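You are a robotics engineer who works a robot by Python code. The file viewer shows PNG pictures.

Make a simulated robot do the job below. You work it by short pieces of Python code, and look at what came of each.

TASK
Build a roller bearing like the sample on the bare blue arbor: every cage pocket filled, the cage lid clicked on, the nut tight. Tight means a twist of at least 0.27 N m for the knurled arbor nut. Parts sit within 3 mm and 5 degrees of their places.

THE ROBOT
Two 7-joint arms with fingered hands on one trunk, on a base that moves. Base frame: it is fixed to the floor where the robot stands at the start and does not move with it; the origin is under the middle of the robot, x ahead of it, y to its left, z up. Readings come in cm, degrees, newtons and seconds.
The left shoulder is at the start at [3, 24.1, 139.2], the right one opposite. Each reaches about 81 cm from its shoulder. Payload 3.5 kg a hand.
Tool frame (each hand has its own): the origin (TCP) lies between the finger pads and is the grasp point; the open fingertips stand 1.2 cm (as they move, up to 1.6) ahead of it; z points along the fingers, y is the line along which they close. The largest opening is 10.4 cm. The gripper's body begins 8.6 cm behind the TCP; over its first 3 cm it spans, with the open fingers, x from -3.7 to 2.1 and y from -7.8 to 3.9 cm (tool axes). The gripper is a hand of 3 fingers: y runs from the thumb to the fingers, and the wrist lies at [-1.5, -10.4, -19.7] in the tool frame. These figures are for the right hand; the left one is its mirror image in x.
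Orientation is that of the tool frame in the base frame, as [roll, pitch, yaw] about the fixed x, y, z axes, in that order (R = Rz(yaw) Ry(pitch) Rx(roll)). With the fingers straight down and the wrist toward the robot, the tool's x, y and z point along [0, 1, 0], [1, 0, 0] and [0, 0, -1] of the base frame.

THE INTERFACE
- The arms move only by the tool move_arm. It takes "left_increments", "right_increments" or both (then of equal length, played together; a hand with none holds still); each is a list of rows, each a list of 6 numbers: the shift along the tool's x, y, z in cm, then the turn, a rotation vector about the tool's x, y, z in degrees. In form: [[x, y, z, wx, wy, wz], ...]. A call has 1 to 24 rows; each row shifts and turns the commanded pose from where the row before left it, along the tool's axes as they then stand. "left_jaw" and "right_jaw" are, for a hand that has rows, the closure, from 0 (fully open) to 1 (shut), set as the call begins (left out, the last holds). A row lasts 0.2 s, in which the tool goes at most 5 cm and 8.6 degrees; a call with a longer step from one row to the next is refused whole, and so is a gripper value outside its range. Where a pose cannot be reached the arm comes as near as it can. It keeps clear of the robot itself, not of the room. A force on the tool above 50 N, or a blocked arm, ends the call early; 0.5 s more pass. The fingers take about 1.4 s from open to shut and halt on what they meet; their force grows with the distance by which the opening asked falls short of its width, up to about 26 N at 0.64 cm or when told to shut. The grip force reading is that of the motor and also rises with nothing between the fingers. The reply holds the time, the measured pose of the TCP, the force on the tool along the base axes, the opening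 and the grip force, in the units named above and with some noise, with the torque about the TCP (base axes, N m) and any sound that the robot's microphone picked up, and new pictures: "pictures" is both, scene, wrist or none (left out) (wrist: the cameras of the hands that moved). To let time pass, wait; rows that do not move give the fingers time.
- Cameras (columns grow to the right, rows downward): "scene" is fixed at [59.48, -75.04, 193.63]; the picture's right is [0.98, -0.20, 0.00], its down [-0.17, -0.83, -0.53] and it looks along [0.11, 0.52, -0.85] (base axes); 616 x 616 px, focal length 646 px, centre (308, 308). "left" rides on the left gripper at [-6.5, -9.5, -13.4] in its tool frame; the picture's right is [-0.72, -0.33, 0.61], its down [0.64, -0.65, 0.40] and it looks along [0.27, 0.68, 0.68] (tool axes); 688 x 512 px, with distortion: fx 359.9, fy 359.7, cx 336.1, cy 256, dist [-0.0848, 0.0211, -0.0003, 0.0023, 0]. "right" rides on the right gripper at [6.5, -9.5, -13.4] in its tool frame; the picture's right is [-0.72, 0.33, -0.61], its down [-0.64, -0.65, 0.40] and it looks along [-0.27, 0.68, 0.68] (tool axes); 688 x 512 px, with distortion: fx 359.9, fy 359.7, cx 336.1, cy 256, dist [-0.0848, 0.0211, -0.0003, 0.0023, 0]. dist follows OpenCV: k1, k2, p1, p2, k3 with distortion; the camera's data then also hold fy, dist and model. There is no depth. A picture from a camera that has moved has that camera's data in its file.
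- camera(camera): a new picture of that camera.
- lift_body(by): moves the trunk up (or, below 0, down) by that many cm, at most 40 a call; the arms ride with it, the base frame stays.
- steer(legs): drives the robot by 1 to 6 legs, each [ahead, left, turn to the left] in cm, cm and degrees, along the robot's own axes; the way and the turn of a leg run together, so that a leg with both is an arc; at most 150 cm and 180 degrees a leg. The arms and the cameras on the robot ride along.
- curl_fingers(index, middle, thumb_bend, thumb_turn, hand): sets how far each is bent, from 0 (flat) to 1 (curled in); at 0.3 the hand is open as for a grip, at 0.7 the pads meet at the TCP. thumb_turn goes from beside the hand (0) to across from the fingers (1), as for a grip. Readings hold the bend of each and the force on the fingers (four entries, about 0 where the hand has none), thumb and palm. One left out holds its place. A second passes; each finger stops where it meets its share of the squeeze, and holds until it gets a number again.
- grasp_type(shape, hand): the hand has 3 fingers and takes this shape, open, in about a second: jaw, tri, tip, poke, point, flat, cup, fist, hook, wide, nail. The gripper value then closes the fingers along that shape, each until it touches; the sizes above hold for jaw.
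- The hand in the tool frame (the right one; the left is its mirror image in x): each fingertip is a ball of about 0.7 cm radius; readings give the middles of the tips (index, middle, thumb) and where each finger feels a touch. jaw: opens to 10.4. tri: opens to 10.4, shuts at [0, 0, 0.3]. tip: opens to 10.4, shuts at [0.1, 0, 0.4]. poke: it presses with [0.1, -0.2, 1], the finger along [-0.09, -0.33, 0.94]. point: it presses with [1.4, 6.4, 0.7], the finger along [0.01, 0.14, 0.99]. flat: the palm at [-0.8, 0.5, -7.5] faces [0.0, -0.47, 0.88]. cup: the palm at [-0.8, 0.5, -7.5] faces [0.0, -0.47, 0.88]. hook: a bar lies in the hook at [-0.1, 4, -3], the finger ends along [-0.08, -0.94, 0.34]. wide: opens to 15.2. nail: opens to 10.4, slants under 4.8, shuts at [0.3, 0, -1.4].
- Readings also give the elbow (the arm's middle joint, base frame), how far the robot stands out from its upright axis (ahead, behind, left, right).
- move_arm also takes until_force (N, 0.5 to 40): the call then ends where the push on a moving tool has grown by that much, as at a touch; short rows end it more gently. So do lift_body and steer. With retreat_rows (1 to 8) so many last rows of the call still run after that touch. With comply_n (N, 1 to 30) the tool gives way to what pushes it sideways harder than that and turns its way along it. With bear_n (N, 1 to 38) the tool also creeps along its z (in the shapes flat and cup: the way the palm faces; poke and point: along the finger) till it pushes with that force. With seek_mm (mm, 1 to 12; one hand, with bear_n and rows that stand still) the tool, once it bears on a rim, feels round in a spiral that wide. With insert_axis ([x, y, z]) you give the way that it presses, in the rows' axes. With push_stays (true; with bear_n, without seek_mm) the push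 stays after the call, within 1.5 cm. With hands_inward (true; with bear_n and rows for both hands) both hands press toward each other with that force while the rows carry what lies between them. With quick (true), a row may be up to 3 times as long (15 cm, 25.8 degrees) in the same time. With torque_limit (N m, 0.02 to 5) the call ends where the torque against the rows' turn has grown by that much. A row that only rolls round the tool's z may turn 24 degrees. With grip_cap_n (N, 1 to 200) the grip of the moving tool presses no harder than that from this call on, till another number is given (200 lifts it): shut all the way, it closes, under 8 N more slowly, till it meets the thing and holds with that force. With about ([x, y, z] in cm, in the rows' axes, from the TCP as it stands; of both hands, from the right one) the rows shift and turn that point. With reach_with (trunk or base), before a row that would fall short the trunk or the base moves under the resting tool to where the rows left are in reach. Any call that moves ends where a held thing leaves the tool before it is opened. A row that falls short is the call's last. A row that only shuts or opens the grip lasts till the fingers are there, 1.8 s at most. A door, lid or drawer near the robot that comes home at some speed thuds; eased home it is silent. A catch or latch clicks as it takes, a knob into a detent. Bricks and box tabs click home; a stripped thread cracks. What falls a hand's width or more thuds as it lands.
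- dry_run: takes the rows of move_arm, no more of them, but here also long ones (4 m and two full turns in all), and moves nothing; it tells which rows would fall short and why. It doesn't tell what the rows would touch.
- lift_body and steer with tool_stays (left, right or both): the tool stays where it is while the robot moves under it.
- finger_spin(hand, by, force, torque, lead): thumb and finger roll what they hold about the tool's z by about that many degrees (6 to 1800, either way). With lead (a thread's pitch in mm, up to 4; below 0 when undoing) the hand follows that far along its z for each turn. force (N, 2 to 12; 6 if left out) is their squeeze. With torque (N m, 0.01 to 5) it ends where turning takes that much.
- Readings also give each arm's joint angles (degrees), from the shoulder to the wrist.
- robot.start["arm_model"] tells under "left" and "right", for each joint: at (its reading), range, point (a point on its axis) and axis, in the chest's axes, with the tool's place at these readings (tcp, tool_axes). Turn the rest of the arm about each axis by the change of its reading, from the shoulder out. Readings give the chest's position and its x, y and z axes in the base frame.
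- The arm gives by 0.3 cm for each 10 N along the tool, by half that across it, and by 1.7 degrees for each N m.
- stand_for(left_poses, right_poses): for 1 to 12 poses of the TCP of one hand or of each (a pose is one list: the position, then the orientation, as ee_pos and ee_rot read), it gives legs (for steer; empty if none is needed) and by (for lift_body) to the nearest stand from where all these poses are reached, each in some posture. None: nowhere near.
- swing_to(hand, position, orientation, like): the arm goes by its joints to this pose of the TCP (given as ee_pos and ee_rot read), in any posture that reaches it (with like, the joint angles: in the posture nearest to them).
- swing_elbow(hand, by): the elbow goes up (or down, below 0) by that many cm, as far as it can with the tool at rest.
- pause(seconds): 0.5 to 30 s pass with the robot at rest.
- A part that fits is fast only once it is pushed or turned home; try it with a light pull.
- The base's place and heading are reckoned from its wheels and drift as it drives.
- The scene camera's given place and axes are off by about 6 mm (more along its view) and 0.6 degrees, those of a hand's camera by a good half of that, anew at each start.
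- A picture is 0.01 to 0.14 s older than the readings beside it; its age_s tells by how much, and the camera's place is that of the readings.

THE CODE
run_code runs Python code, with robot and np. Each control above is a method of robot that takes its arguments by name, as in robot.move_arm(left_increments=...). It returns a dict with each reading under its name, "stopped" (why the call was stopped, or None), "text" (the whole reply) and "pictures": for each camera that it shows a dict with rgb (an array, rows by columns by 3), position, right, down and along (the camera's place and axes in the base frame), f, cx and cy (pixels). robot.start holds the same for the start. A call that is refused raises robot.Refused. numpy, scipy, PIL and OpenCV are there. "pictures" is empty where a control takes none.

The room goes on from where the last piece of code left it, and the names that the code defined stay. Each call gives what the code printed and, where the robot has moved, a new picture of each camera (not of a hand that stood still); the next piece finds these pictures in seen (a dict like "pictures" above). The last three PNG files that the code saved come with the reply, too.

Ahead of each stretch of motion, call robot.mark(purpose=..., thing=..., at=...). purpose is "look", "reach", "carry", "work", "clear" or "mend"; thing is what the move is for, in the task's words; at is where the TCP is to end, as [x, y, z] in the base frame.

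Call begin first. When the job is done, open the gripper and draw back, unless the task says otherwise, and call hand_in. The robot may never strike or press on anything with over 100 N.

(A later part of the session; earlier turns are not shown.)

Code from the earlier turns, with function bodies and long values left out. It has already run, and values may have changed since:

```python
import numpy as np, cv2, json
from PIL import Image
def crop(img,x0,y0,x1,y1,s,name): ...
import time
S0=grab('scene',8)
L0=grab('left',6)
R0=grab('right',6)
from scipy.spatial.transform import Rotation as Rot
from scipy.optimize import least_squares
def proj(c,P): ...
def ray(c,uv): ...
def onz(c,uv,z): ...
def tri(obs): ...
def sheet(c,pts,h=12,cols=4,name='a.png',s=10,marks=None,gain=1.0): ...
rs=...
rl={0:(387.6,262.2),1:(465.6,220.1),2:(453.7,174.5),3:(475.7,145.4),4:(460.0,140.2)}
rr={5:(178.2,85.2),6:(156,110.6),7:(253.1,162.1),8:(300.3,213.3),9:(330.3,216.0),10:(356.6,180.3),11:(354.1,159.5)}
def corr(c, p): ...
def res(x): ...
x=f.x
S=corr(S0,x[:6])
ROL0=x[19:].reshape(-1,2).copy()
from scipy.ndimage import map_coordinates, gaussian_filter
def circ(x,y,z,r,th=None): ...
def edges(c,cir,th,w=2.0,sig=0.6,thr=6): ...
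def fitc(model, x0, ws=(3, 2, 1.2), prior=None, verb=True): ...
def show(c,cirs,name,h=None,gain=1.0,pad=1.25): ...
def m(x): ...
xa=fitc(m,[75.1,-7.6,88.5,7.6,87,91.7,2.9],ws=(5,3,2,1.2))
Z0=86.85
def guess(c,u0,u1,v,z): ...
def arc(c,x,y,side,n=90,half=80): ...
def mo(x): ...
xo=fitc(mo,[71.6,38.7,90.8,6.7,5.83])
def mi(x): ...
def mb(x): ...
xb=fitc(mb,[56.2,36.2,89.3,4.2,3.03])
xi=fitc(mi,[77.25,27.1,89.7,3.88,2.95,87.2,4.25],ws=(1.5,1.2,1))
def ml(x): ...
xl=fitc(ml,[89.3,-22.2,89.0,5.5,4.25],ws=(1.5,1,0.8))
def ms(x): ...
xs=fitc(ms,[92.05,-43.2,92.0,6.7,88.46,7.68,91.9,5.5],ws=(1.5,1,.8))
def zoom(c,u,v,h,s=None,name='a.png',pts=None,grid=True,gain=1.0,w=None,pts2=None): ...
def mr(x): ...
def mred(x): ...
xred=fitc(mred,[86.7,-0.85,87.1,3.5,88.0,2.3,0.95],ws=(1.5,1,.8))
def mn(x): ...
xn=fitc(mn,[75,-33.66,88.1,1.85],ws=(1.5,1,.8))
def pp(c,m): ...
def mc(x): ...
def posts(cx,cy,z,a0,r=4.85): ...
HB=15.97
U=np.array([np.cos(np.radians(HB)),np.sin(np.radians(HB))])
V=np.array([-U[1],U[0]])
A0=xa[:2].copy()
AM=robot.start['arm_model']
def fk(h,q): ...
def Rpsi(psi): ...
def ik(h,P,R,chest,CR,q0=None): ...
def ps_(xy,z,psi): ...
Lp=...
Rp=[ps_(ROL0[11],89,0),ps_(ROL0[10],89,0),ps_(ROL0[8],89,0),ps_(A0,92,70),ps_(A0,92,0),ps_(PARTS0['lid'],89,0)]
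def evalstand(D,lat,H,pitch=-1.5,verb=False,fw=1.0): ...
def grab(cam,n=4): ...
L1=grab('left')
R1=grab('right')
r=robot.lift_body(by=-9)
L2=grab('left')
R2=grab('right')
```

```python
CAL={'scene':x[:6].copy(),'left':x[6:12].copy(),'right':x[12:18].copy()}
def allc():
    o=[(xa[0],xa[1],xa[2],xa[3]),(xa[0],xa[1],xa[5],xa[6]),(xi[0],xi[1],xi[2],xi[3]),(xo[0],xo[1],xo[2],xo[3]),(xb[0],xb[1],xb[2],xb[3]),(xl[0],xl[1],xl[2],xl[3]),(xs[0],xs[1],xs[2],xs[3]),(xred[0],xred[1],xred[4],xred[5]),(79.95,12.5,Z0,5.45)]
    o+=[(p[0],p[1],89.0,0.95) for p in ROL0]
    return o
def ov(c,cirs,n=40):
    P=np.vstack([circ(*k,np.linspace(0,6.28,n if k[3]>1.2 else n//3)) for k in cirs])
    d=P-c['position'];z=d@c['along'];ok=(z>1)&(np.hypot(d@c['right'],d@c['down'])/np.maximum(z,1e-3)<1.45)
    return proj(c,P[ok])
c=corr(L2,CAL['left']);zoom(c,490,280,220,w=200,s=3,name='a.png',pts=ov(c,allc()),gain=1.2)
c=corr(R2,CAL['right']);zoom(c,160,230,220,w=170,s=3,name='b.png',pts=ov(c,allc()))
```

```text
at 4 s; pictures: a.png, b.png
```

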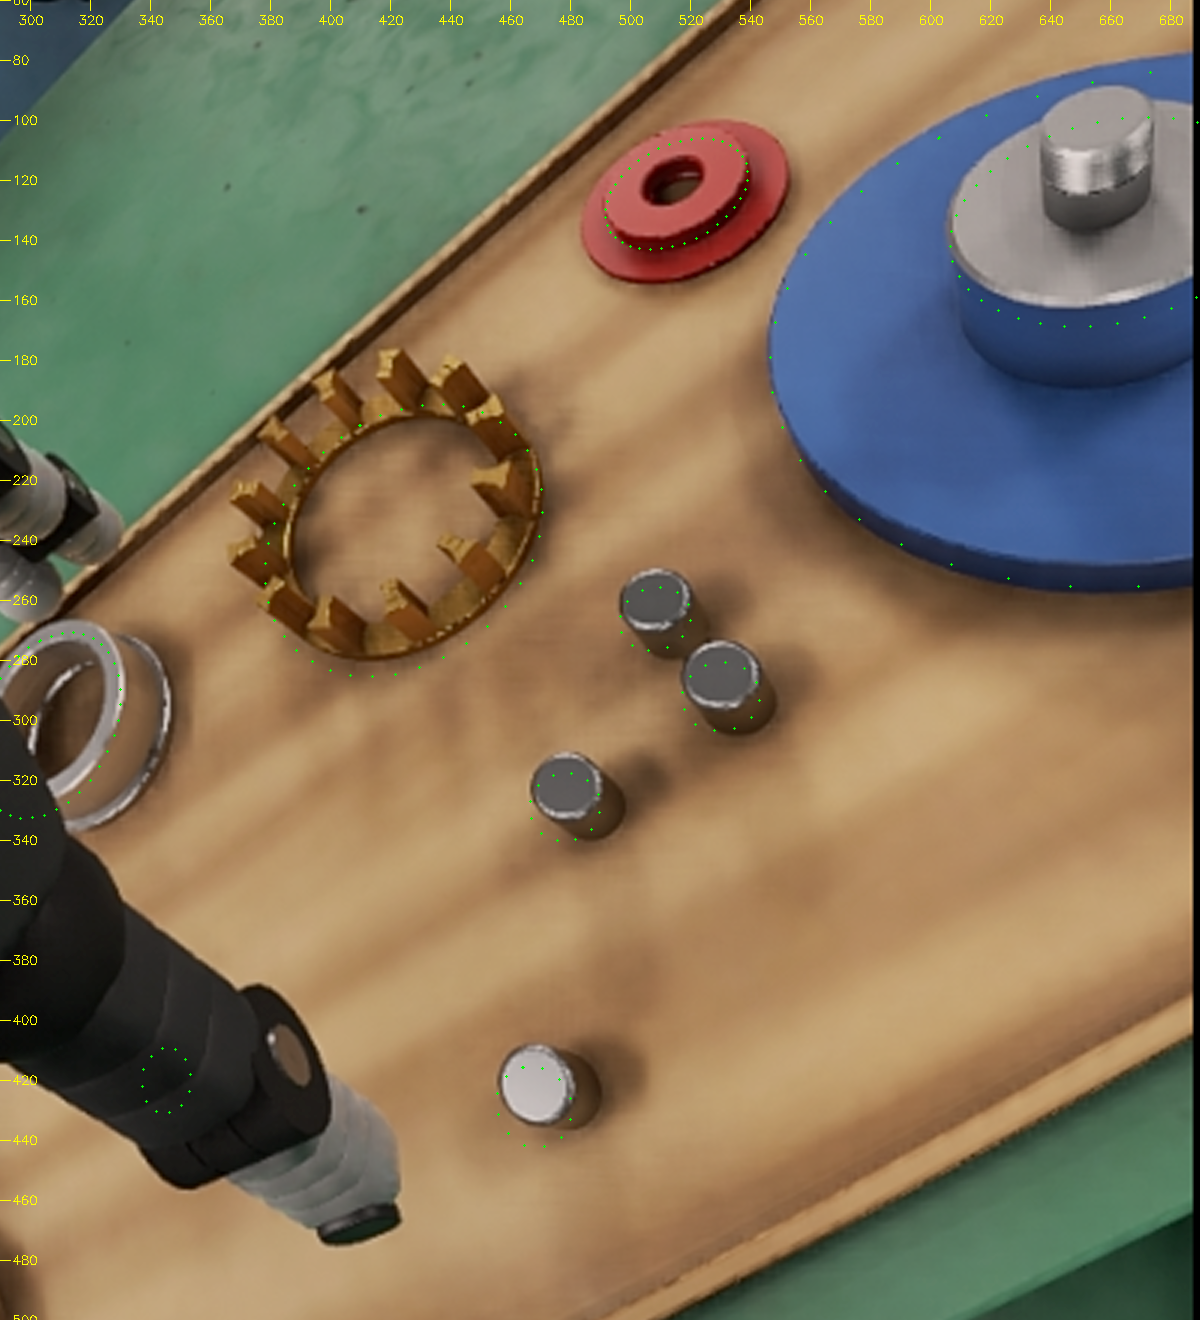

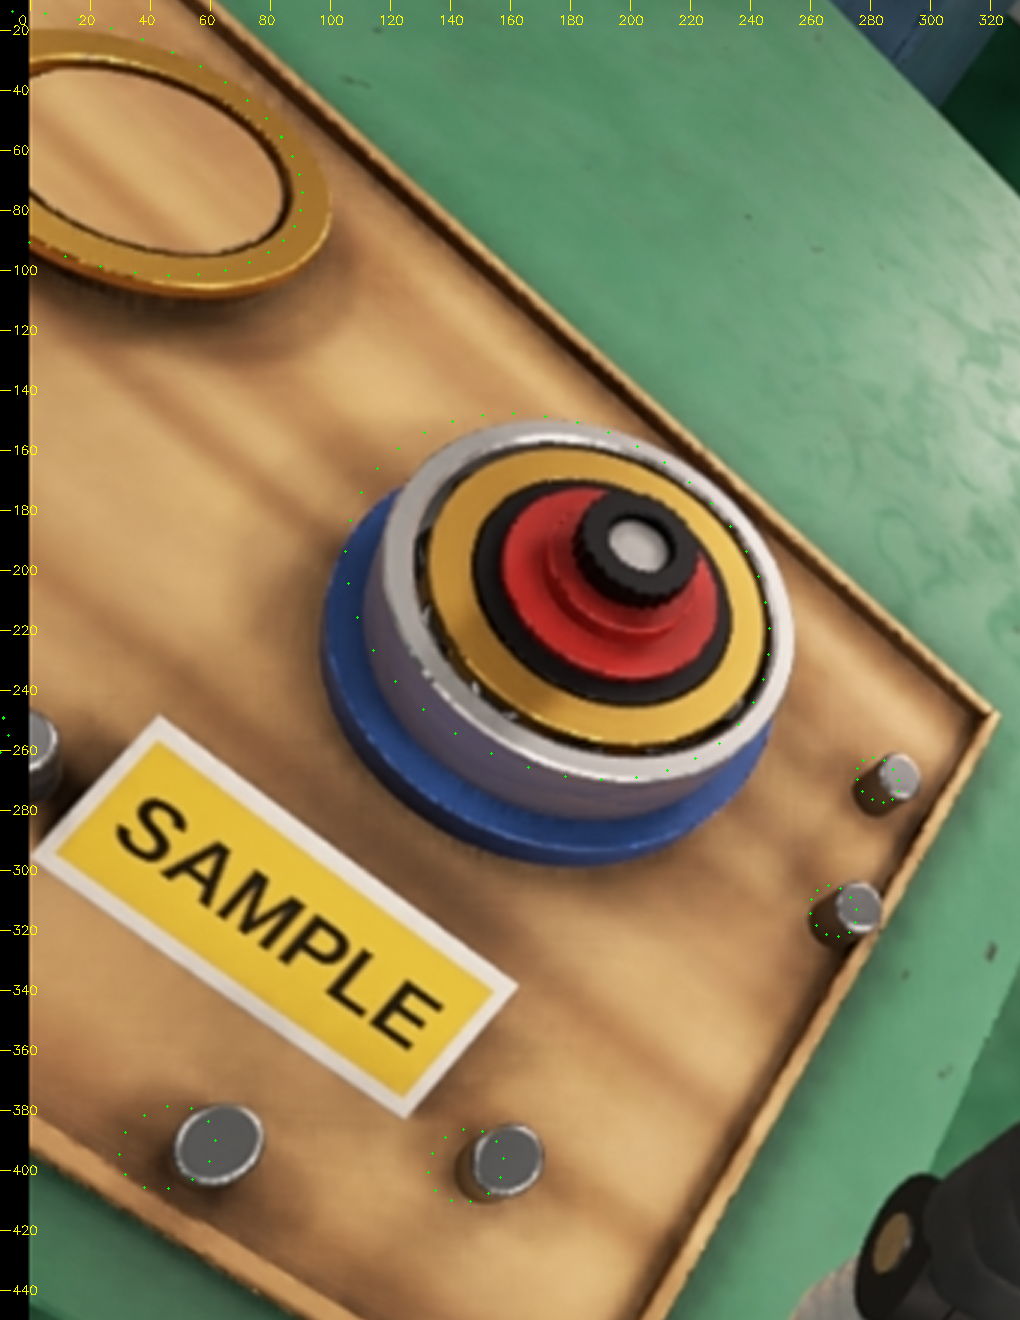

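```python
def polymask(poly,shape=(512,688)):
    m=np.zeros(shape,np.uint8);cv2.fillPoly(m,[np.array(poly,np.int32)],1);return m>0
ML=polymask([(0,185),(200,148),(240,165),(315,205),(336,235),(325,255),(305,272),(262,248),(250,245),(290,285),(320,335),(365,383),(395,388),(428,440),(428,478),(395,480),(340,460),(290,420),(240,400),(160,345),(60,480),(0,512)])
MR=polymask([(688,205),(470,166),(436,180),(365,220),(338,240),(340,262),(368,282),(420,250),(430,250),(385,295),(350,350),(300,398),(280,405),(248,450),(248,485),(285,487),(335,465),(380,432),(440,415),(505,365),(620,512),(688,512)])
VIEWS={'S':dict(c=S0,t='scene',g='pre'),'L0':dict(c=L0,t='left',g='pre',m=ML),'R0':dict(c=R0,t='right',g='pre',m=MR),
 'L1':dict(c=L1,t='left',g='post',m=ML),'R1':dict(c=R1,t='right',g='post',m=MR),'L2':dict(c=L2,t='left',g='post',m=ML),'R2':dict(c=R2,t='right',g='post',m=MR)}
def drift(c,d,piv=(30,-21.5,0)):
    R=Rot.from_euler('z',d[2],degrees=True).as_matrix();q=dict(c);piv=np.array(piv,float)
    q['position']=R@(c['position']-piv)+piv+np.array([d[0],d[1],0])
    for k in ('right','down','along'): q[k]=R@c[k]
    return q
P={'scene':CAL['scene'].copy(),'left':CAL['left'].copy(),'right':CAL['right'].copy(),'drift':np.zeros(3)}
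PR={'scene':(np.zeros(6),np.array([.4,.4,.8,.4,.4,.4])),'left':(np.zeros(6),np.full(6,.25)),'right':(np.zeros(6),np.full(6,.25)),'drift':(np.zeros(3),np.array([1,1,1.]))}
def addview(n):
    P['v'+n]=np.zeros(6);PR['v'+n]=(np.zeros(6),np.array([.04,.04,.04,.06,.06,.06]))
for n in VIEWS:
    if n!='S': addview(n)
def cam(n,P_=None):
    P_=P_ or P;v=VIEWS[n];c=corr(v['c'],P_[v['t']]+P_.get('v'+n,0))
    return drift(c,P_['drift']) if v['g']=='pre' else c
for i in range(12): P[f'r{i}']=ROL0[i].copy()
P['rol']=np.array([89.04])
PTS=[('S',i,rs[i]) for i in range(12)]+[('L0',i,rl[i]) for i in rl]+[('R0',i,rr[i]) for i in rr]
PTS+=[('L2',4,(508.5,260)),('L2',3,(530,285)),('L2',2,(478.5,322)),('L2',1,(468.5,421.3)),('R2',8,(62.7,391.3)),('R2',9,(159,396.5)),('R2',10,(276,312.3)),('R2',11,(289.8,268.8))]
def solve(keys,resfun,loss='linear',fs=1.0):
    sz=[len(P[k]) for k in keys];ix=np.cumsum([0]+sz)
    def unp(x):
        Q=dict(P)
        for k,a,b in zip(keys,ix[:-1],ix[1:]): Q[k]=x[a:b]
        return Q
    def F(x):
        Q=unp(x);r=resfun(Q)
        if loss=='cauchy': r=np.sign(r)*fs*np.sqrt(np.log1p((r/fs)**2))
        return np.concatenate([r]+[(Q[k]-PR[k][0])/PR[k][1] for k in keys if k in PR])
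    f=least_squares(F,np.concatenate([P[k] for k in keys]),max_nfev=15,x_scale='jac')
    P.update({k:v.copy() for k,v in unp(f.x).items()});return f,ix
def rp(Q):
    C={n:cam(n,Q) for n in VIEWS}
    return np.concatenate([(proj(C[n],np.r_[Q[f'r{i}'],Q['rol'][0]])[0]-uv)/0.3 for n,i,uv in PTS])
f,ix=solve(list(P),rp)
print(f.cost);[print(k,P[k]) for k in P if k[0]!='r' or k in('right','rol')]
```

```text
9.465508977525515
scene [ 0.11  0.24 -0.43 -0.46  0.08 -0.48]
left [ 0.12 -0.02  0.01 -0.01 -0.08  0.04]
right [-0.1  -0.18 -0.12  0.14  0.36  0.12]
drift [ 0.52 -0.48  0.23]
vL0 [-0.01  0.01  0.   -0.   -0.02  0.02]
vR0 [ 0.01  0.01 -0.    0.01  0.04 -0.02]
vL1 [ 0.  0. -0. -0.  0.  0.]
vR1 [-0. -0. -0. -0. -0. -0.]
vL2 [ 0.02 -0.01 -0.    0.    0.02 -0.02]
vR2 [-0.02 -0.01  0.   -0.   -0.02  0.03]
rol [88.97]
at 4 s; pictures: none, as the robot has not moved
```

```python
Sn=cam('S')
def mv(p,z): return onz(Sn,proj(S,[p[0],p[1],z]),z-0.07)[0,:2]
P['z0']=np.array([86.78]);P['rolr']=np.array([0.97,2.1])
P['arb']=np.r_[mv(xa,90),1.62,7.68,5.2,2.92]
P['inn']=np.r_[mv(xi,89),2.85,3.83,2.95,4.2]
P['out']=np.r_[mv(xo,90),3.45,6.7,5.87]
P['blk']=np.r_[mv(xb,89),2.2,4.2,2.95]
P['lid']=np.r_[mv(xl,89),2.2,5.45,4.25]
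P['cag']=np.r_[mv([79.95,12.5],87),5.45,4.3]
P['red']=np.r_[mv(xred,87.5),3.5,1.15,2.33,1.0]
P['nut']=np.r_[mv(xn,87.5),1.2,1.8]
P['sam']=np.r_[mv(xs,90),5.2]
def objs(Q):
    z=Q['z0'][0];o={}
    a=Q['arb'];o['arb']=[((a[0],a[1],z+a[2],a[3]),'far'),((a[0],a[1],z+a[2],a[3]),'near'),((a[0],a[1],z,a[3]),'near'),((a[0],a[1],z+a[4],a[5]),'all'),((a[0],a[1],z+a[2],a[5]),'near')]
    s=Q['sam'];o['sam']=[((s[0],s[1],z,a[3]),'near'),((s[0],s[1],z+s[2],Q['out'][3]),'far'),((s[0],s[1],z+s[2],Q['out'][3]),'near')]
    a=Q['inn'];o['inn']=[((a[0],a[1],z+a[2],a[3]),'all'),((a[0],a[1],z+a[2],a[4]),'all')]
    a=Q['out'];o['out']=[((a[0],a[1],z+a[2],a[3]),'all'),((a[0],a[1],z+a[2],a[4]),'all')]
    a=Q['blk'];o['blk']=[((a[0],a[1],z+a[2],a[3]),'far'),((a[0],a[1],z+a[2],a[4]),'near')]
    a=Q['lid'];o['lid']=[((a[0],a[1],z+a[2],a[3]),'far'),((a[0],a[1],z+a[2],a[4]),'far')]
    a=Q['cag'];o['cag']=[((a[0],a[1],z,a[2]),'near'),((a[0],a[1],z,a[3]),'far')]
    a=Q['red'];o['red']=[((a[0],a[1],z,a[2]),'near'),((a[0],a[1],z+a[3],a[4]),'near'),((a[0],a[1],z+a[3],a[5]),'all')]
    a=Q['nut'];o['nut']=[((a[0],a[1],z,a[3]),'near'),((a[0],a[1],z+a[2],a[3]),'far')]
    for i in range(12):
        a=Q[f'r{i}'];o[f'r{i}']=[((a[0],a[1],z+Q['rolr'][1],Q['rolr'][0]),'far'),((a[0],a[1],z+0.1,Q['rolr'][0]),'near')]
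    return o
def collect(w,names=None):
    E=[];O=objs(P)
    for n,v in VIEWS.items():
        if names and n not in names: continue
        c=cam(n)
        if '_g' not in v: v['_g']=[gaussian_filter(c['rgb'][...,k].astype(float),.6) for k in range(3)]
        c['_g']=v['_g'];c['_gs']=.6
        for on,cl in O.items():
            if on in v.get('skip',()) or ('only' in v and on not in v['only']): continue
            for j,(cir,sd) in enumerate(cl):
                d=np.array(cir[:3])-c['position']
                if d@c['along']<0.55*np.linalg.norm(d): continue
                th,q,nn=edges(c,cir,arc(c,cir[0],cir[1],sd,n=60 if cir[3]>1.2 else 24),w*(0.6 if n=='S' and w>1.3 else 1))
                if 'm' in v and len(th):
                    ok=~v['m'][np.clip(q[:,1].astype(int),0,v['m'].shape[0]-1),np.clip(q[:,0].astype(int),0,v['m'].shape[1]-1)];th,q,nn=th[ok],q[ok],nn[ok]
                if len(th)>3: E.append((n,on,j,th,q,nn))
    return E
def re_(E):
    ns=sorted({e[0] for e in E})
    def F(Q):
        O=objs(Q);out=[]
        for n in ns:
            EE=[e for e in E if e[0]==n]
            X=np.vstack([circ(*O[e[1]][e[2]][0],e[3]) for e in EE])
            out.append(np.sum((proj(cam(n,Q),X)-np.vstack([e[4] for e in EE]))*np.vstack([e[5] for e in EE]),1)/0.8)
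        return np.concatenate(out)
    return F
P.pop('rol')
for w in (2.5,1.5,1.0):
    E=collect(w);t=time.time();f,ix=solve(list(P),re_(E),'cauchy',0.6)
    print(w,len(f.fun),np.median(np.abs(re_(E)(P)))*.8,time.time()-t)
for k in P: print(k,P[k])
def ovall(n): return ov(cam(n),[k[0] for cl in objs(P).values() for k in cl])
zoom(cam('L2'),490,280,220,w=200,s=3,name='a.png',pts=ovall('L2'),gain=1.2)
zoom(cam('R2'),160,230,220,w=170,s=3,name='b.png',pts=ovall('R2'))
```

```text
2.5 3582 0.27466682654669383 20.919557332992554
1.5 3560 0.24801239475689274 20.388472318649292
1.0 3463 0.22019842577053766 15.58287501335144
scene [-0.06  0.11 -0.67 -0.53  0.19 -0.63]
left [ 0.18  0.07  0.14 -0.08 -0.11  0.12]
right [ 0.06 -0.19 -0.13  0.01  0.14  0.15]
drift [ 0.42 -0.43  0.13]
vL0 [-0.    0.    0.01 -0.   -0.02  0.02]
vR0 [ 0.    0.   -0.   -0.01  0.01 -0.02]
vL1 [-0.01 -0.01  0.02 -0.   -0.01  0.04]
vR1 [ 0.02 -0.03  0.03  0.05  0.06 -0.03]
vL2 [ 0.02  0.   -0.02 -0.    0.03 -0.05]
vR2 [-0.02  0.02 -0.03 -0.04 -0.06  0.05]
r0 [63.88 23.52]
r1 [60.95 12.27]
r2 [68.11  9.23]
r3 [69.52  4.48]
r4 [72.34  5.23]
r5 [ 79.31 -22.94]
r6 [ 71.76 -24.8 ]
r7 [ 77.7  -39.84]
r8 [ 76.16 -51.32]
r9 [ 81.13 -56.13]
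r10 [ 95.62 -57.14]
r11 [100.94 -54.15]
z0 [86.45]
rolr [0.97 2.21]
arb [75.71 -7.67  1.69  7.71  5.26  2.95]
inn [7.79e+01 2.71e+01 2.84e+00 3.87e+00 2.98e+00 1.72e+13]
out [72.14 39.47  3.44  6.75  5.92]
blk [56.57 36.6   2.3   4.28  2.98]
lid [ 90.35 -22.01   2.08   5.48   4.24]
cag [80.54 12.49  5.42  4.62]
red [87.43 -0.97  3.52  1.15  2.32  1.04]
nut [ 75.84 -34.06   1.37   1.71]
sam [ 93.   -43.53   5.31]
at 4 s; pictures: a.png, b.png
```

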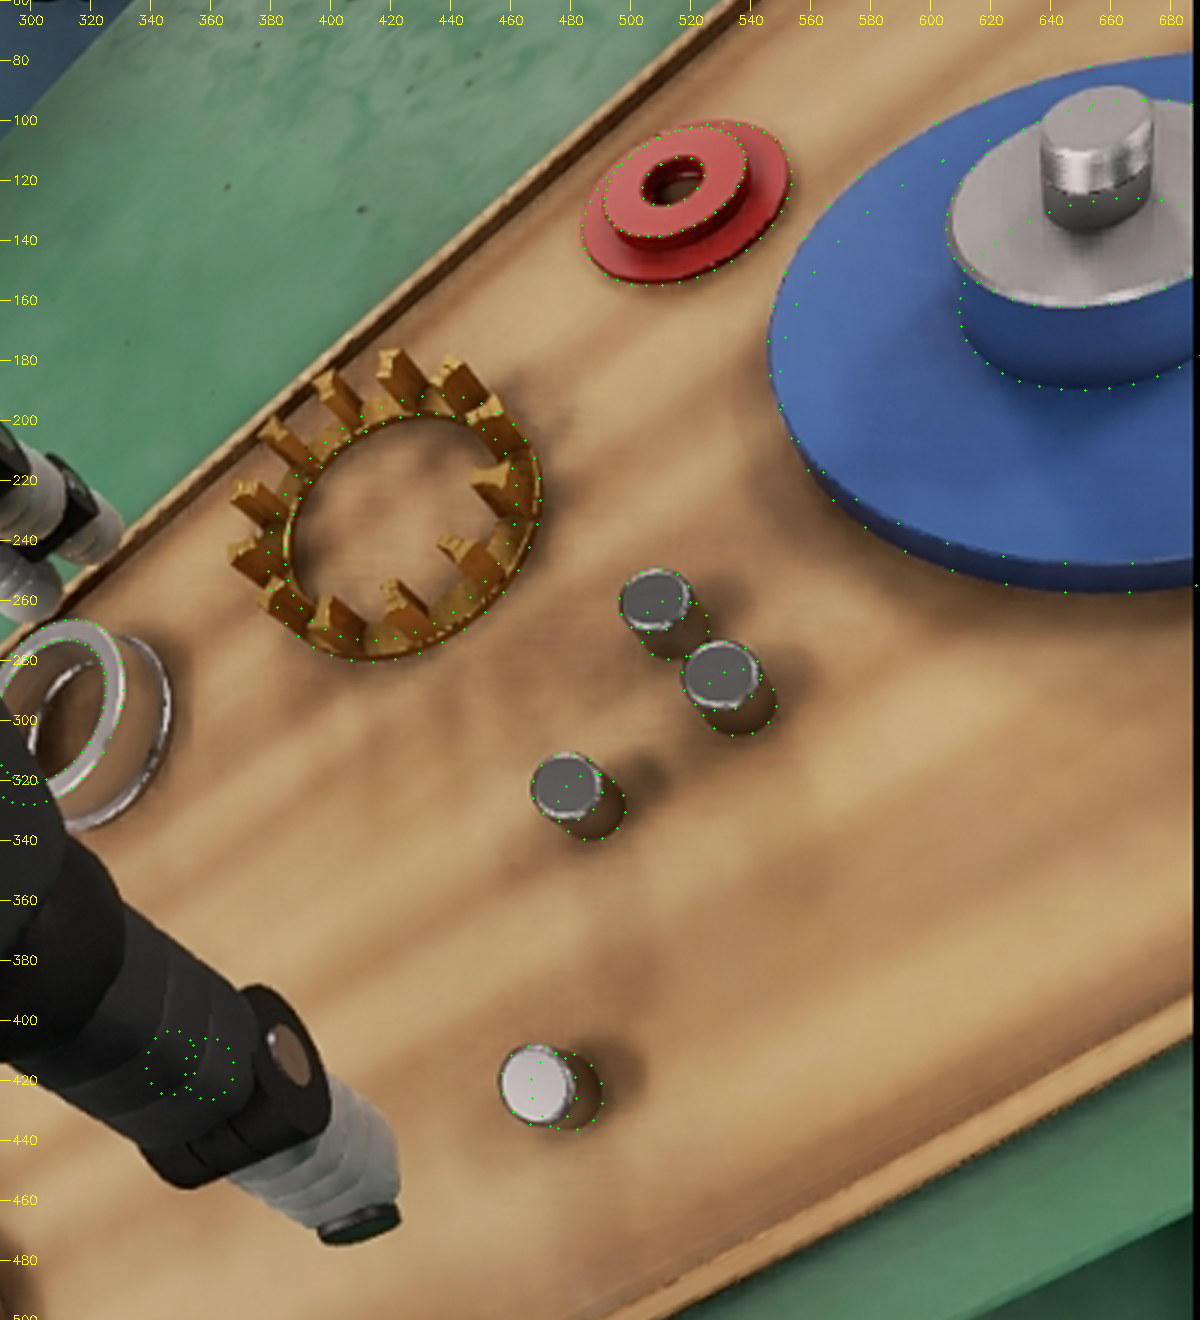

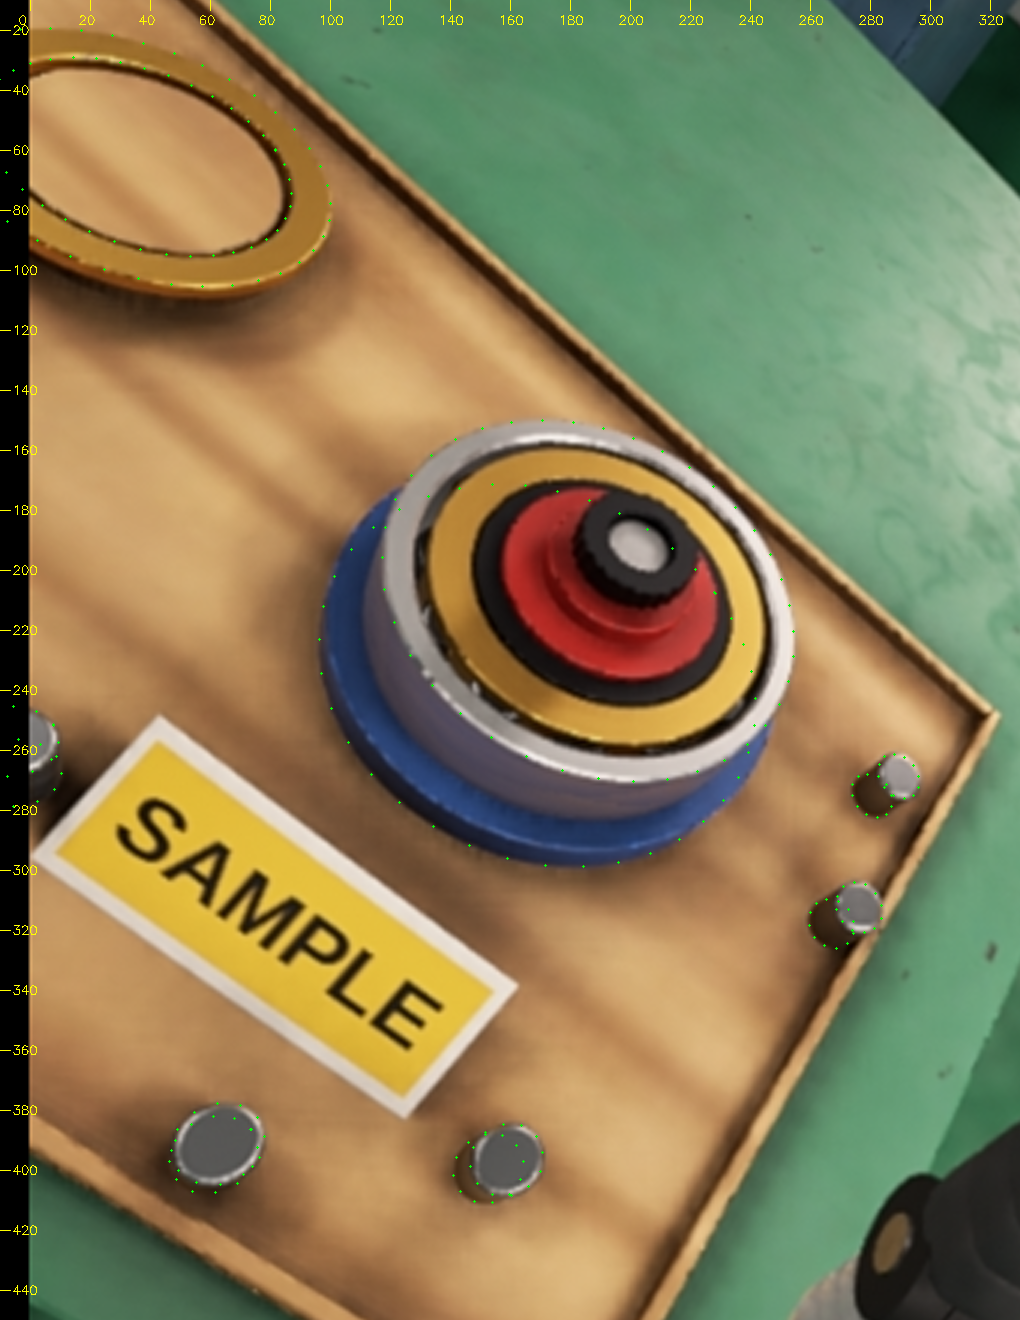

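```python
P['inn'][5]=4.2
ST=dict(r)
from scipy.spatial.transform import Slerp
def upd(r):
    global ST
    ST.update({k:v for k,v in r.items() if k!='pictures'});return r
def pose(h): return np.array(ST[h+'_ee_pos'],float),Rot.from_euler('xyz',ST[h+'_ee_rot'],degrees=True).as_matrix()
def psi_of(h):
    R=pose(h)[1];return np.degrees(np.arctan2(R[1,1],R[0,1]))
def dense(p0,wps,rad):
    pts=[np.array(p0,float)]+[np.array(w,float) for w in wps];out=[pts[0]]
    for i in range(1,len(pts)-1):
        a,b,c=pts[i-1],pts[i],pts[i+1];la,lc=np.linalg.norm(b-a),np.linalg.norm(c-b)
        if la<1e-6 or lc<1e-6: continue
        ra=min(rad,la*0.5);rc=min(rad,lc*0.5);s=b+(a-b)/la*ra;e=b+(c-b)/lc*rc
        out+=[(1-t)**2*s+2*t*(1-t)*b+t*t*e for t in np.linspace(0,1,12)]
    out.append(pts[-1]);out=np.array(out)
    s=np.r_[0,np.cumsum(np.linalg.norm(np.diff(out,axis=0),axis=1))]
    return out,s
def ease(n):
    v=np.minimum(1,np.minimum(np.arange(n)+0.7,n-np.arange(n)-0.45)/2.5);return np.cumsum(v)/v.sum()
def plan(h,wps,R1=None,n=None,step=3.8,rad=4,rspan=(0,1),astep=7.5):
    p0,R0=pose(h)
    if R1 is None: R1=R0
    elif np.isscalar(R1): R1=Rpsi(R1)
    D,s=dense(p0,wps,rad);w=Rot.from_matrix(R0.T@R1).as_rotvec()
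    def mk(n):
        e=ease(n);pp=np.stack([np.interp(e*s[-1],s,D[:,k]) for k in range(3)],1)
        f=np.clip((e-rspan[0])/(rspan[1]-rspan[0]),0,1)
        rows=[];p,R=p0,R0
        for q,ff in zip(pp,f):
            Rn=R0@Rot.from_rotvec(w*ff).as_matrix()
            rows.append(np.r_[R.T@(q-p),np.degrees(Rot.from_matrix(R.T@Rn).as_rotvec())]);p,R=q,Rn
        return np.array(rows)
    if n: return mk(n)
    for n in range(1,25):
        rows=mk(n)
        if np.linalg.norm(rows[:,:3],axis=1).max()<=step and np.linalg.norm(rows[:,3:],axis=1).max()<=astep: break
    return rows
def brief(r,hs=('left','right')):
    print('t',r.get('time_s'),'stopped:',r['stopped'])
    for h in hs:
        print(' ',h,np.array(r[h+'_ee_pos']),'rot',r[h+'_ee_rot'],'F',r[h+'_ft_force'],'T',r[h+'_ft_torque'],'w',r[h+'_gripper_width'],'gf',r[h+'_gripper_force'],'ff',r[h+'_finger forces'])
        print('     tips',r[h+'_fingertips'],'q',r[h+'_joint angles'],'el',r[h+'_elbow'])
    known=('left_','right_','time_s','trunk travel','robot x','stands out','chest ')
    for l in r['text'].split('\n'):
        if not l.startswith(known) or 'touch' in l or 'mean' in l: print('  >',l)
def move(left=None,right=None,quiet=False,**kw):
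    a={}
    rows={h:np.array(x,float) for h,x in (('left',left),('right',right)) if x is not None}
    n=max(len(x) for x in rows.values())
    for h,x in rows.items(): a[h+'_increments']=np.round(np.vstack([x,np.zeros((n-len(x),6))]),4).tolist()
    r=upd(robot.move_arm(**a,**kw))
    if not quiet: brief(r,tuple(rows))
    return r
def mark(p,t,at): robot.mark(purpose=p,thing=t,at=[round(float(v),1) for v in at])
def snap(name,h,n=4,**kw):
    c=grab(h,n);VIEWS[name]=dict(c=c,t=h,g='post',tcp=pose(h) if h!='scene' else None,tips=np.array(ST[h+'_fingertips']) if h!='scene' else None,**kw)
    if h!='scene': addview(name)
    else: VIEWS[name]['g']='pre'
    return cam(name)
tgt=np.r_[P['inn'][:2],94.5]
rows=plan('left',[tgt+[-2,-2,4],tgt],-9.0)
print(len(rows),robot.dry_run(left_increments=rows.tolist())['text'])
mark('reach','inner ring',np.r_[P['inn'][:2],89.0])
r=move(left=rows)
c=snap('L3','left',m=ML)
zoom(c,344,256,256,w=344,s=2,name='a.png',pts=ovall('L3'),gain=1.2)
```

```text
9 every row is in reach
left fingertips at the last pose, as now bent (base frame): [[83.4, 25.7, 94.1], [83.8, 27.4, 94.0], [72.0, 28.2, 94.2]]
t 6.4 stopped: None
  left [77.79 27.13 94.39] rot [-179.6, 0.4, 80.9] F [0.3, -1.0, -1.0] T [0.01, -0.01, 0.02] w 10.37 gf 0.0 ff [0.1, 0.0, 0.1, 0.0, 0.0, 0.1]
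     tips [[-0.64, 5.77, 0.34], [1.1, 5.93, 0.4], [-0.03, -5.87, 0.2]] q [42.4, 24.9, -10.1, 66.2, 43.8, -70.7, -28.7] el [42.08, 20.17, 110.42]
  > left joints allow a turn about the tool's z of: [30.0, -120.0]
at 6 s; pictures: scene, left, a.png
```

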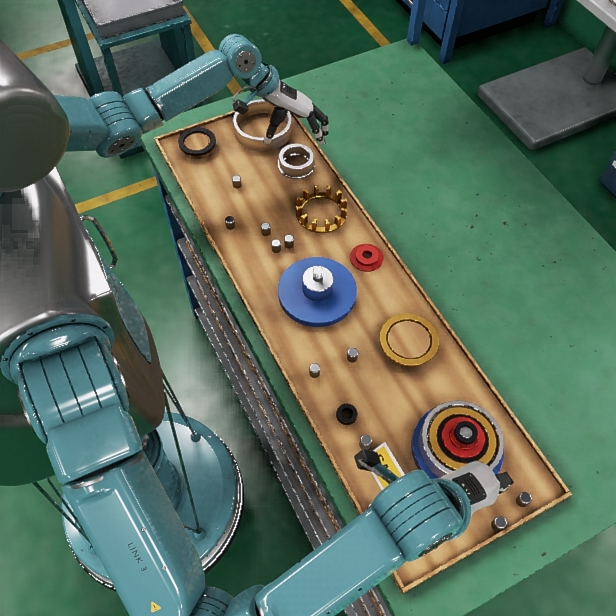

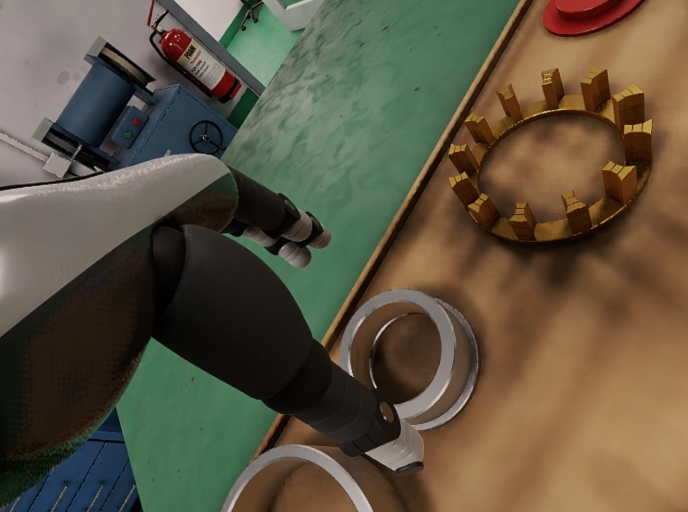

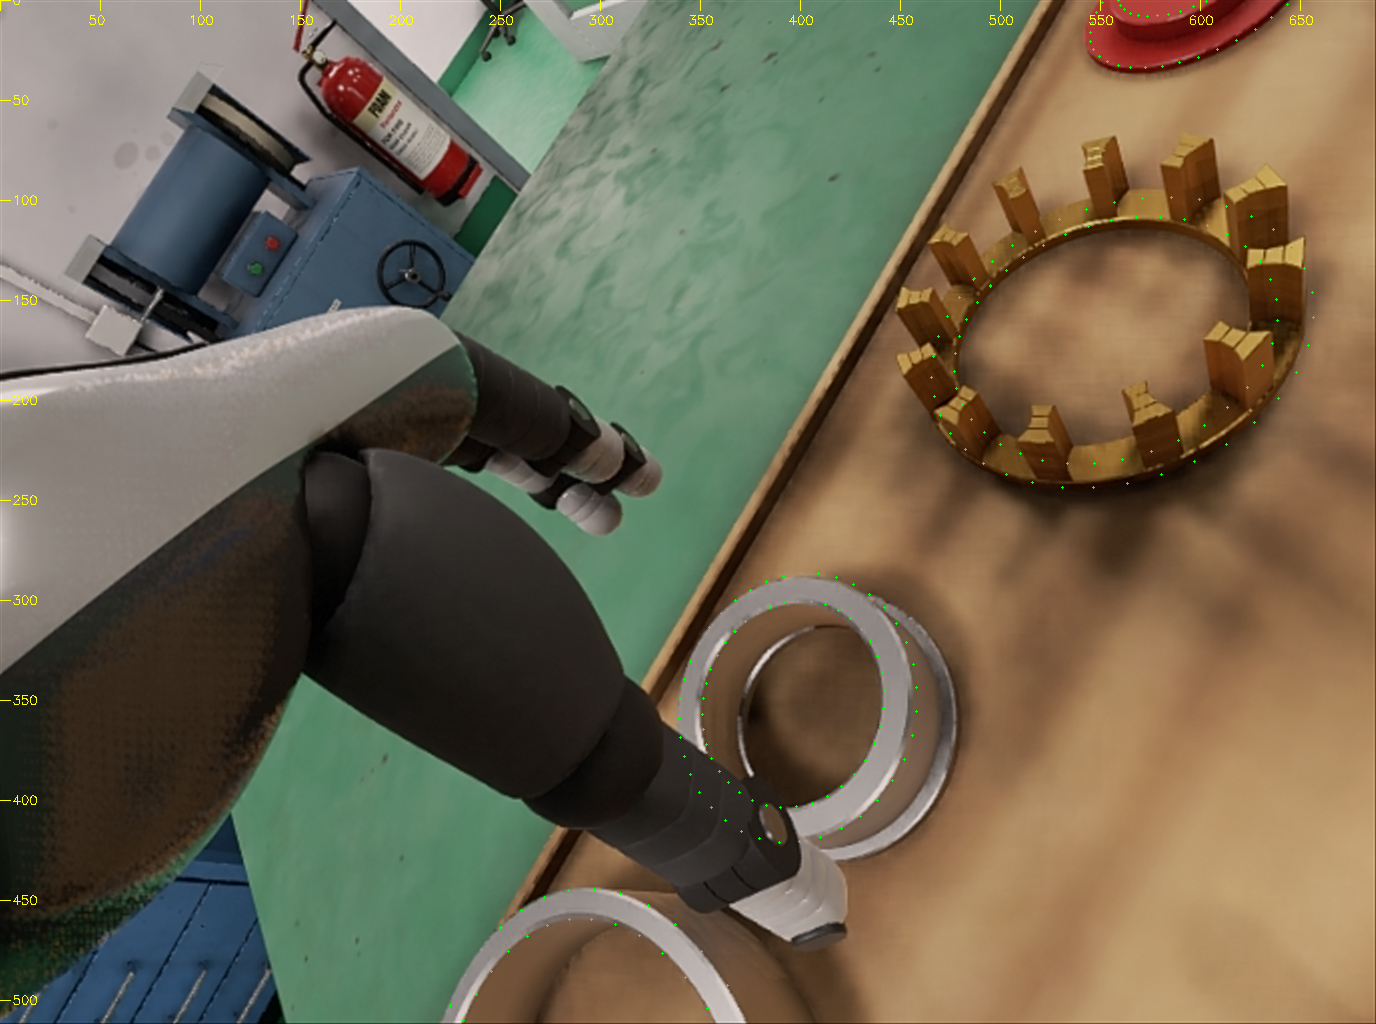

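```python
P['cag'][3]=4.3
keys=[k for k in P]
PR['inn']=(P['inn'].copy(),np.full(6,3.))
for w in (4,2,1.0):
    E=collect(w if w<3 else 2.0,[n for n in VIEWS if n!='L3'])+collect(w,['L3']);f,ix=solve(keys,re_(E),'cauchy',0.6)
for k in P:
    if k[0]!='v' and not k[1].isdigit() or k=='vL3': print(k,P[k])
c=cam('L3')
zoom(c,552,155,95,w=115,s=6,name='a.png',gain=1.5)
def tipsw(n):
    p,R=VIEWS[n]['tcp'];return p+VIEWS[n]['tips']@R.T
def ball(c,C,r,n=24):
    d=C-c['position'];D=np.linalg.norm(d);d/=D;a=np.cross(d,[0.3,0.2,1]);a/=np.linalg.norm(a);b=np.cross(d,a);t=np.linspace(0,6.28,n,endpoint=False)
    return proj(c,C+r*D/np.sqrt(D*D-r*r)*(np.cos(t)[:,None]*a+np.sin(t)[:,None]*b))
pts=np.vstack([ball(c,C,.7) for C in tipsw('L3')])
a=zoom(c,308,240,35,s=10,name=None,pts=pts,gain=1.3);b=zoom(c,400,448,35,s=10,name=None,pts=pts,gain=1.3);Image.fromarray(np.hstack([a,b])).save('b.png')
zoom(c,410,360,80,name='c.png',pts=ovall('L3'),gain=1.3)
```

```text
scene [ 0.15  0.24 -1.18 -0.55  0.22 -0.59]
left [ 0.13  0.06  0.22  0.   -0.04  0.15]
right [ 0.23 -0.04 -0.07 -0.03  0.2   0.17]
drift [ 0.33 -0.29  0.11]
rolr [0.97 2.21]
arb [75.87 -7.69  1.7   7.75  5.29  2.96]
inn [78.08 27.27  2.87  3.88  3.01  4.2 ]
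out [72.35 39.63  3.49  6.79  5.95]
blk [56.7  36.79  2.33  4.29  2.99]
lid [ 90.57 -22.12   2.1    5.51   4.25]
cag [80.67 12.57  5.37  4.47]
red [87.68 -0.97  3.54  1.13  2.34  1.05]
nut [ 75.96 -34.2    1.37   1.73]
sam [ 93.21 -43.75   5.35]
vL3 [-0.01 -0.01 -0.03  0.04  0.03 -0.  ]
at 6 s; pictures: a.png, b.png, c.png
```

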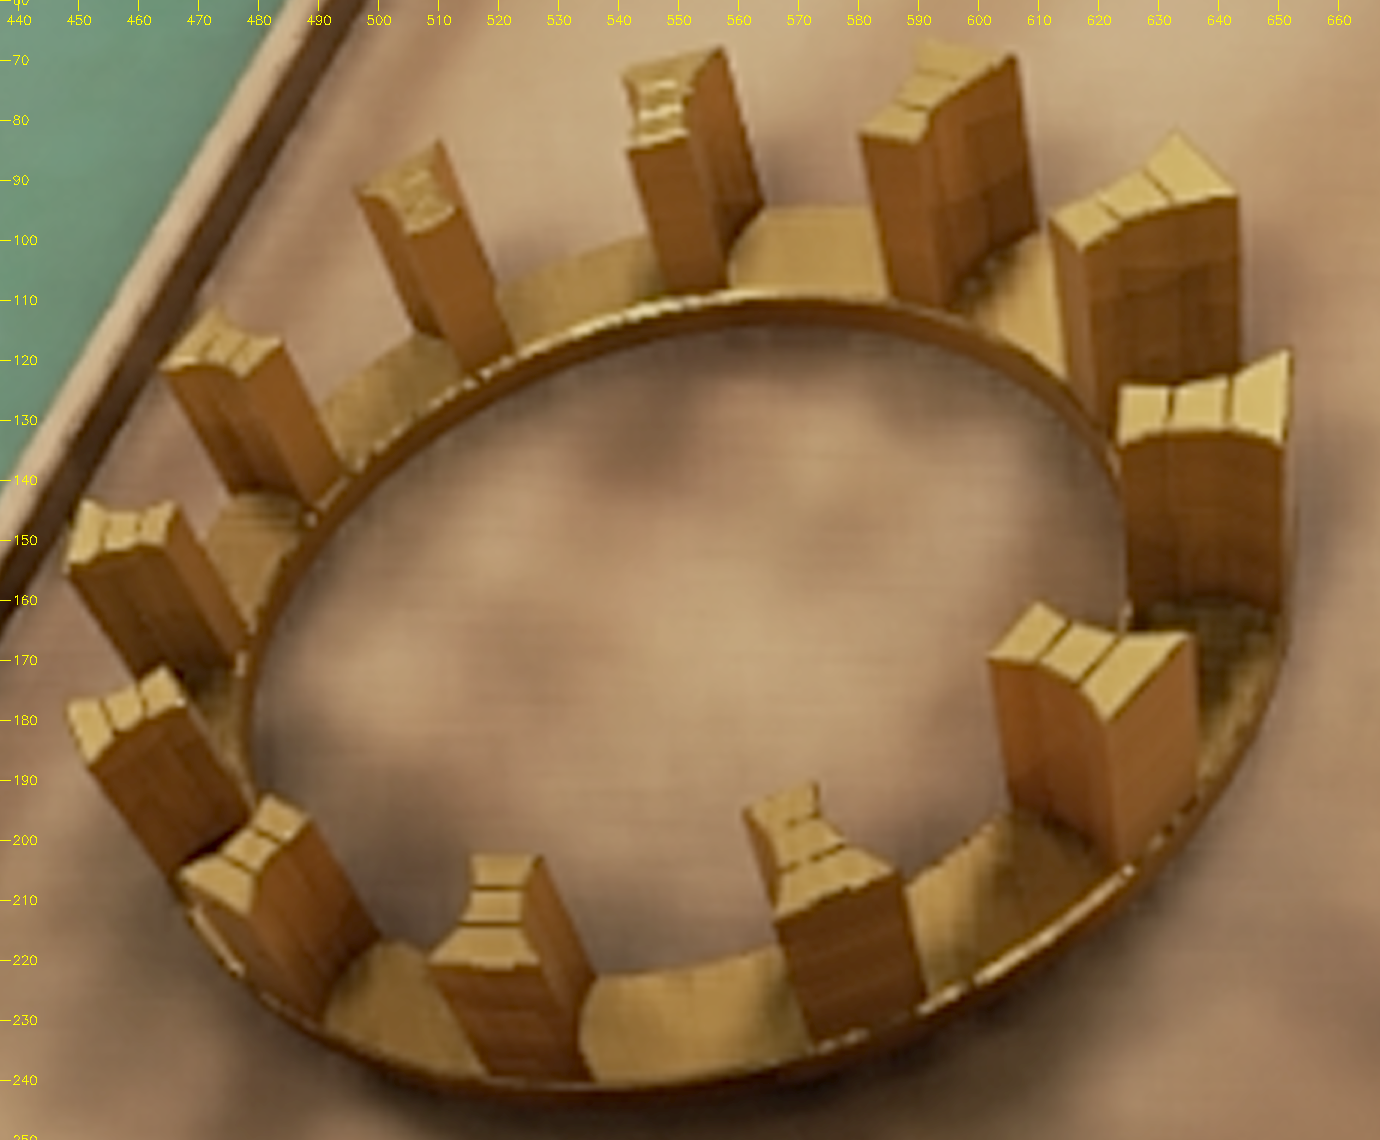

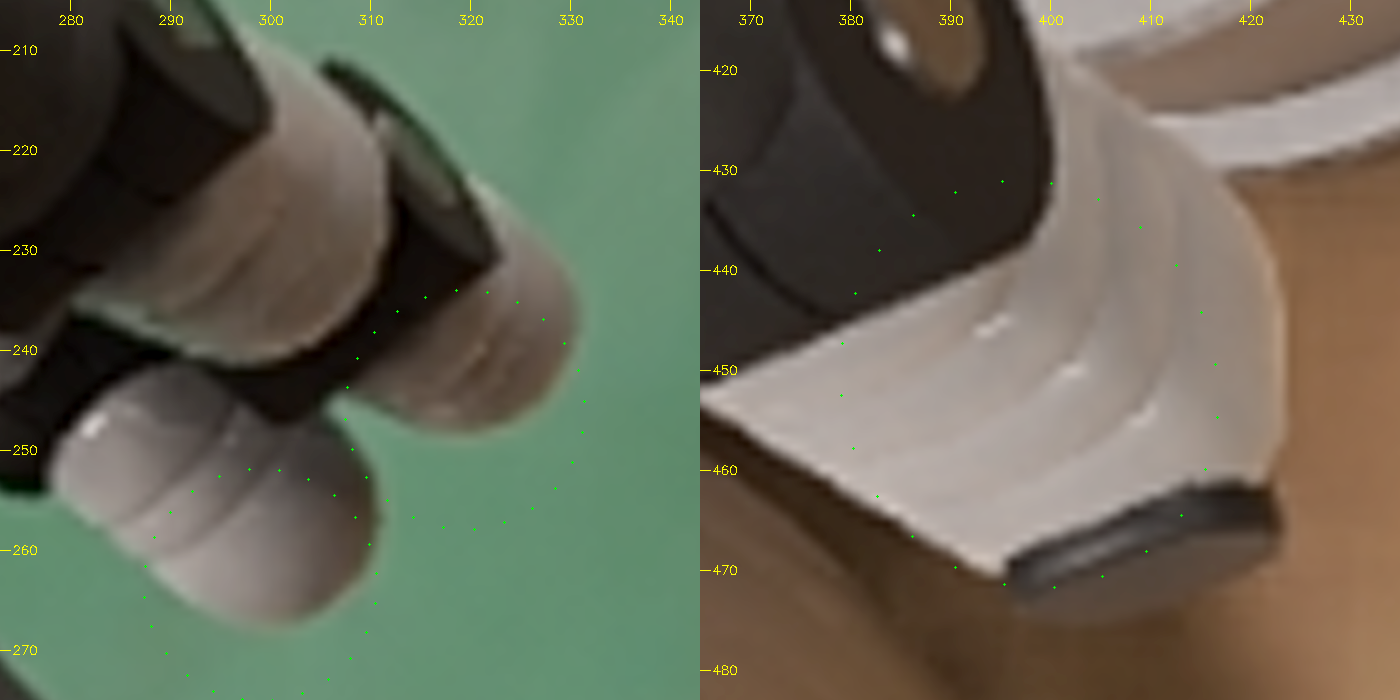

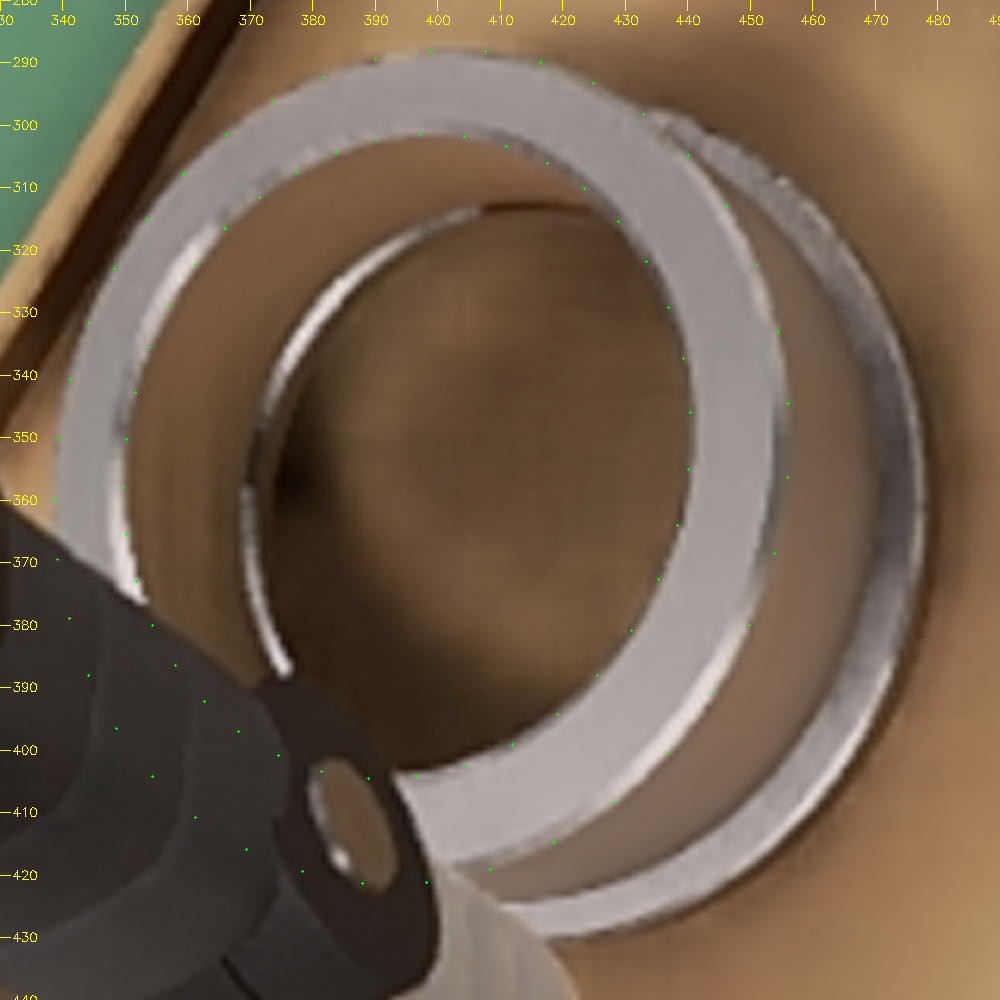

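```python
print(P['z0'])
R=Rpsi(-9.0);tgt=np.r_[P['inn'][:2],P['z0'][0]+2.6]-R[:,0]*0.1
rows=plan('left',[tgt],R,step=1.8)
mark('reach','inner ring',tgt)
r=move(left=rows,left_jaw=0.05)
c=snap('L4','left',m=ML)
zoom(c,380,330,130,name='a.png',pts=ovall('L4'),gain=1.3)
print(tgt)
```

```text
[86.25]
t 8.0 stopped: None
  left [78.12 27.35 88.63] rot [179.7, -0.1, 80.9] F [0.0, 1.2, -0.1] T [0.02, -0.01, -0.03] w 9.68 gf 0.1 ff [0.0, 0.0, 0.0, 0.0, 0.0, 0.0]
     tips [[-0.6, 5.6, 0.39], [1.1, 5.67, 0.42], [0.0, -5.68, 0.19]] q [41.5, 22.5, -10.4, 56.2, 44.5, -61.3, -35.4] el [42.51, 19.02, 109.64]
  > left joints allow a turn about the tool's z of: [20.0, -110.0]
[78.06 27.17 88.85]
at 8 s; pictures: scene, left, a.png
```

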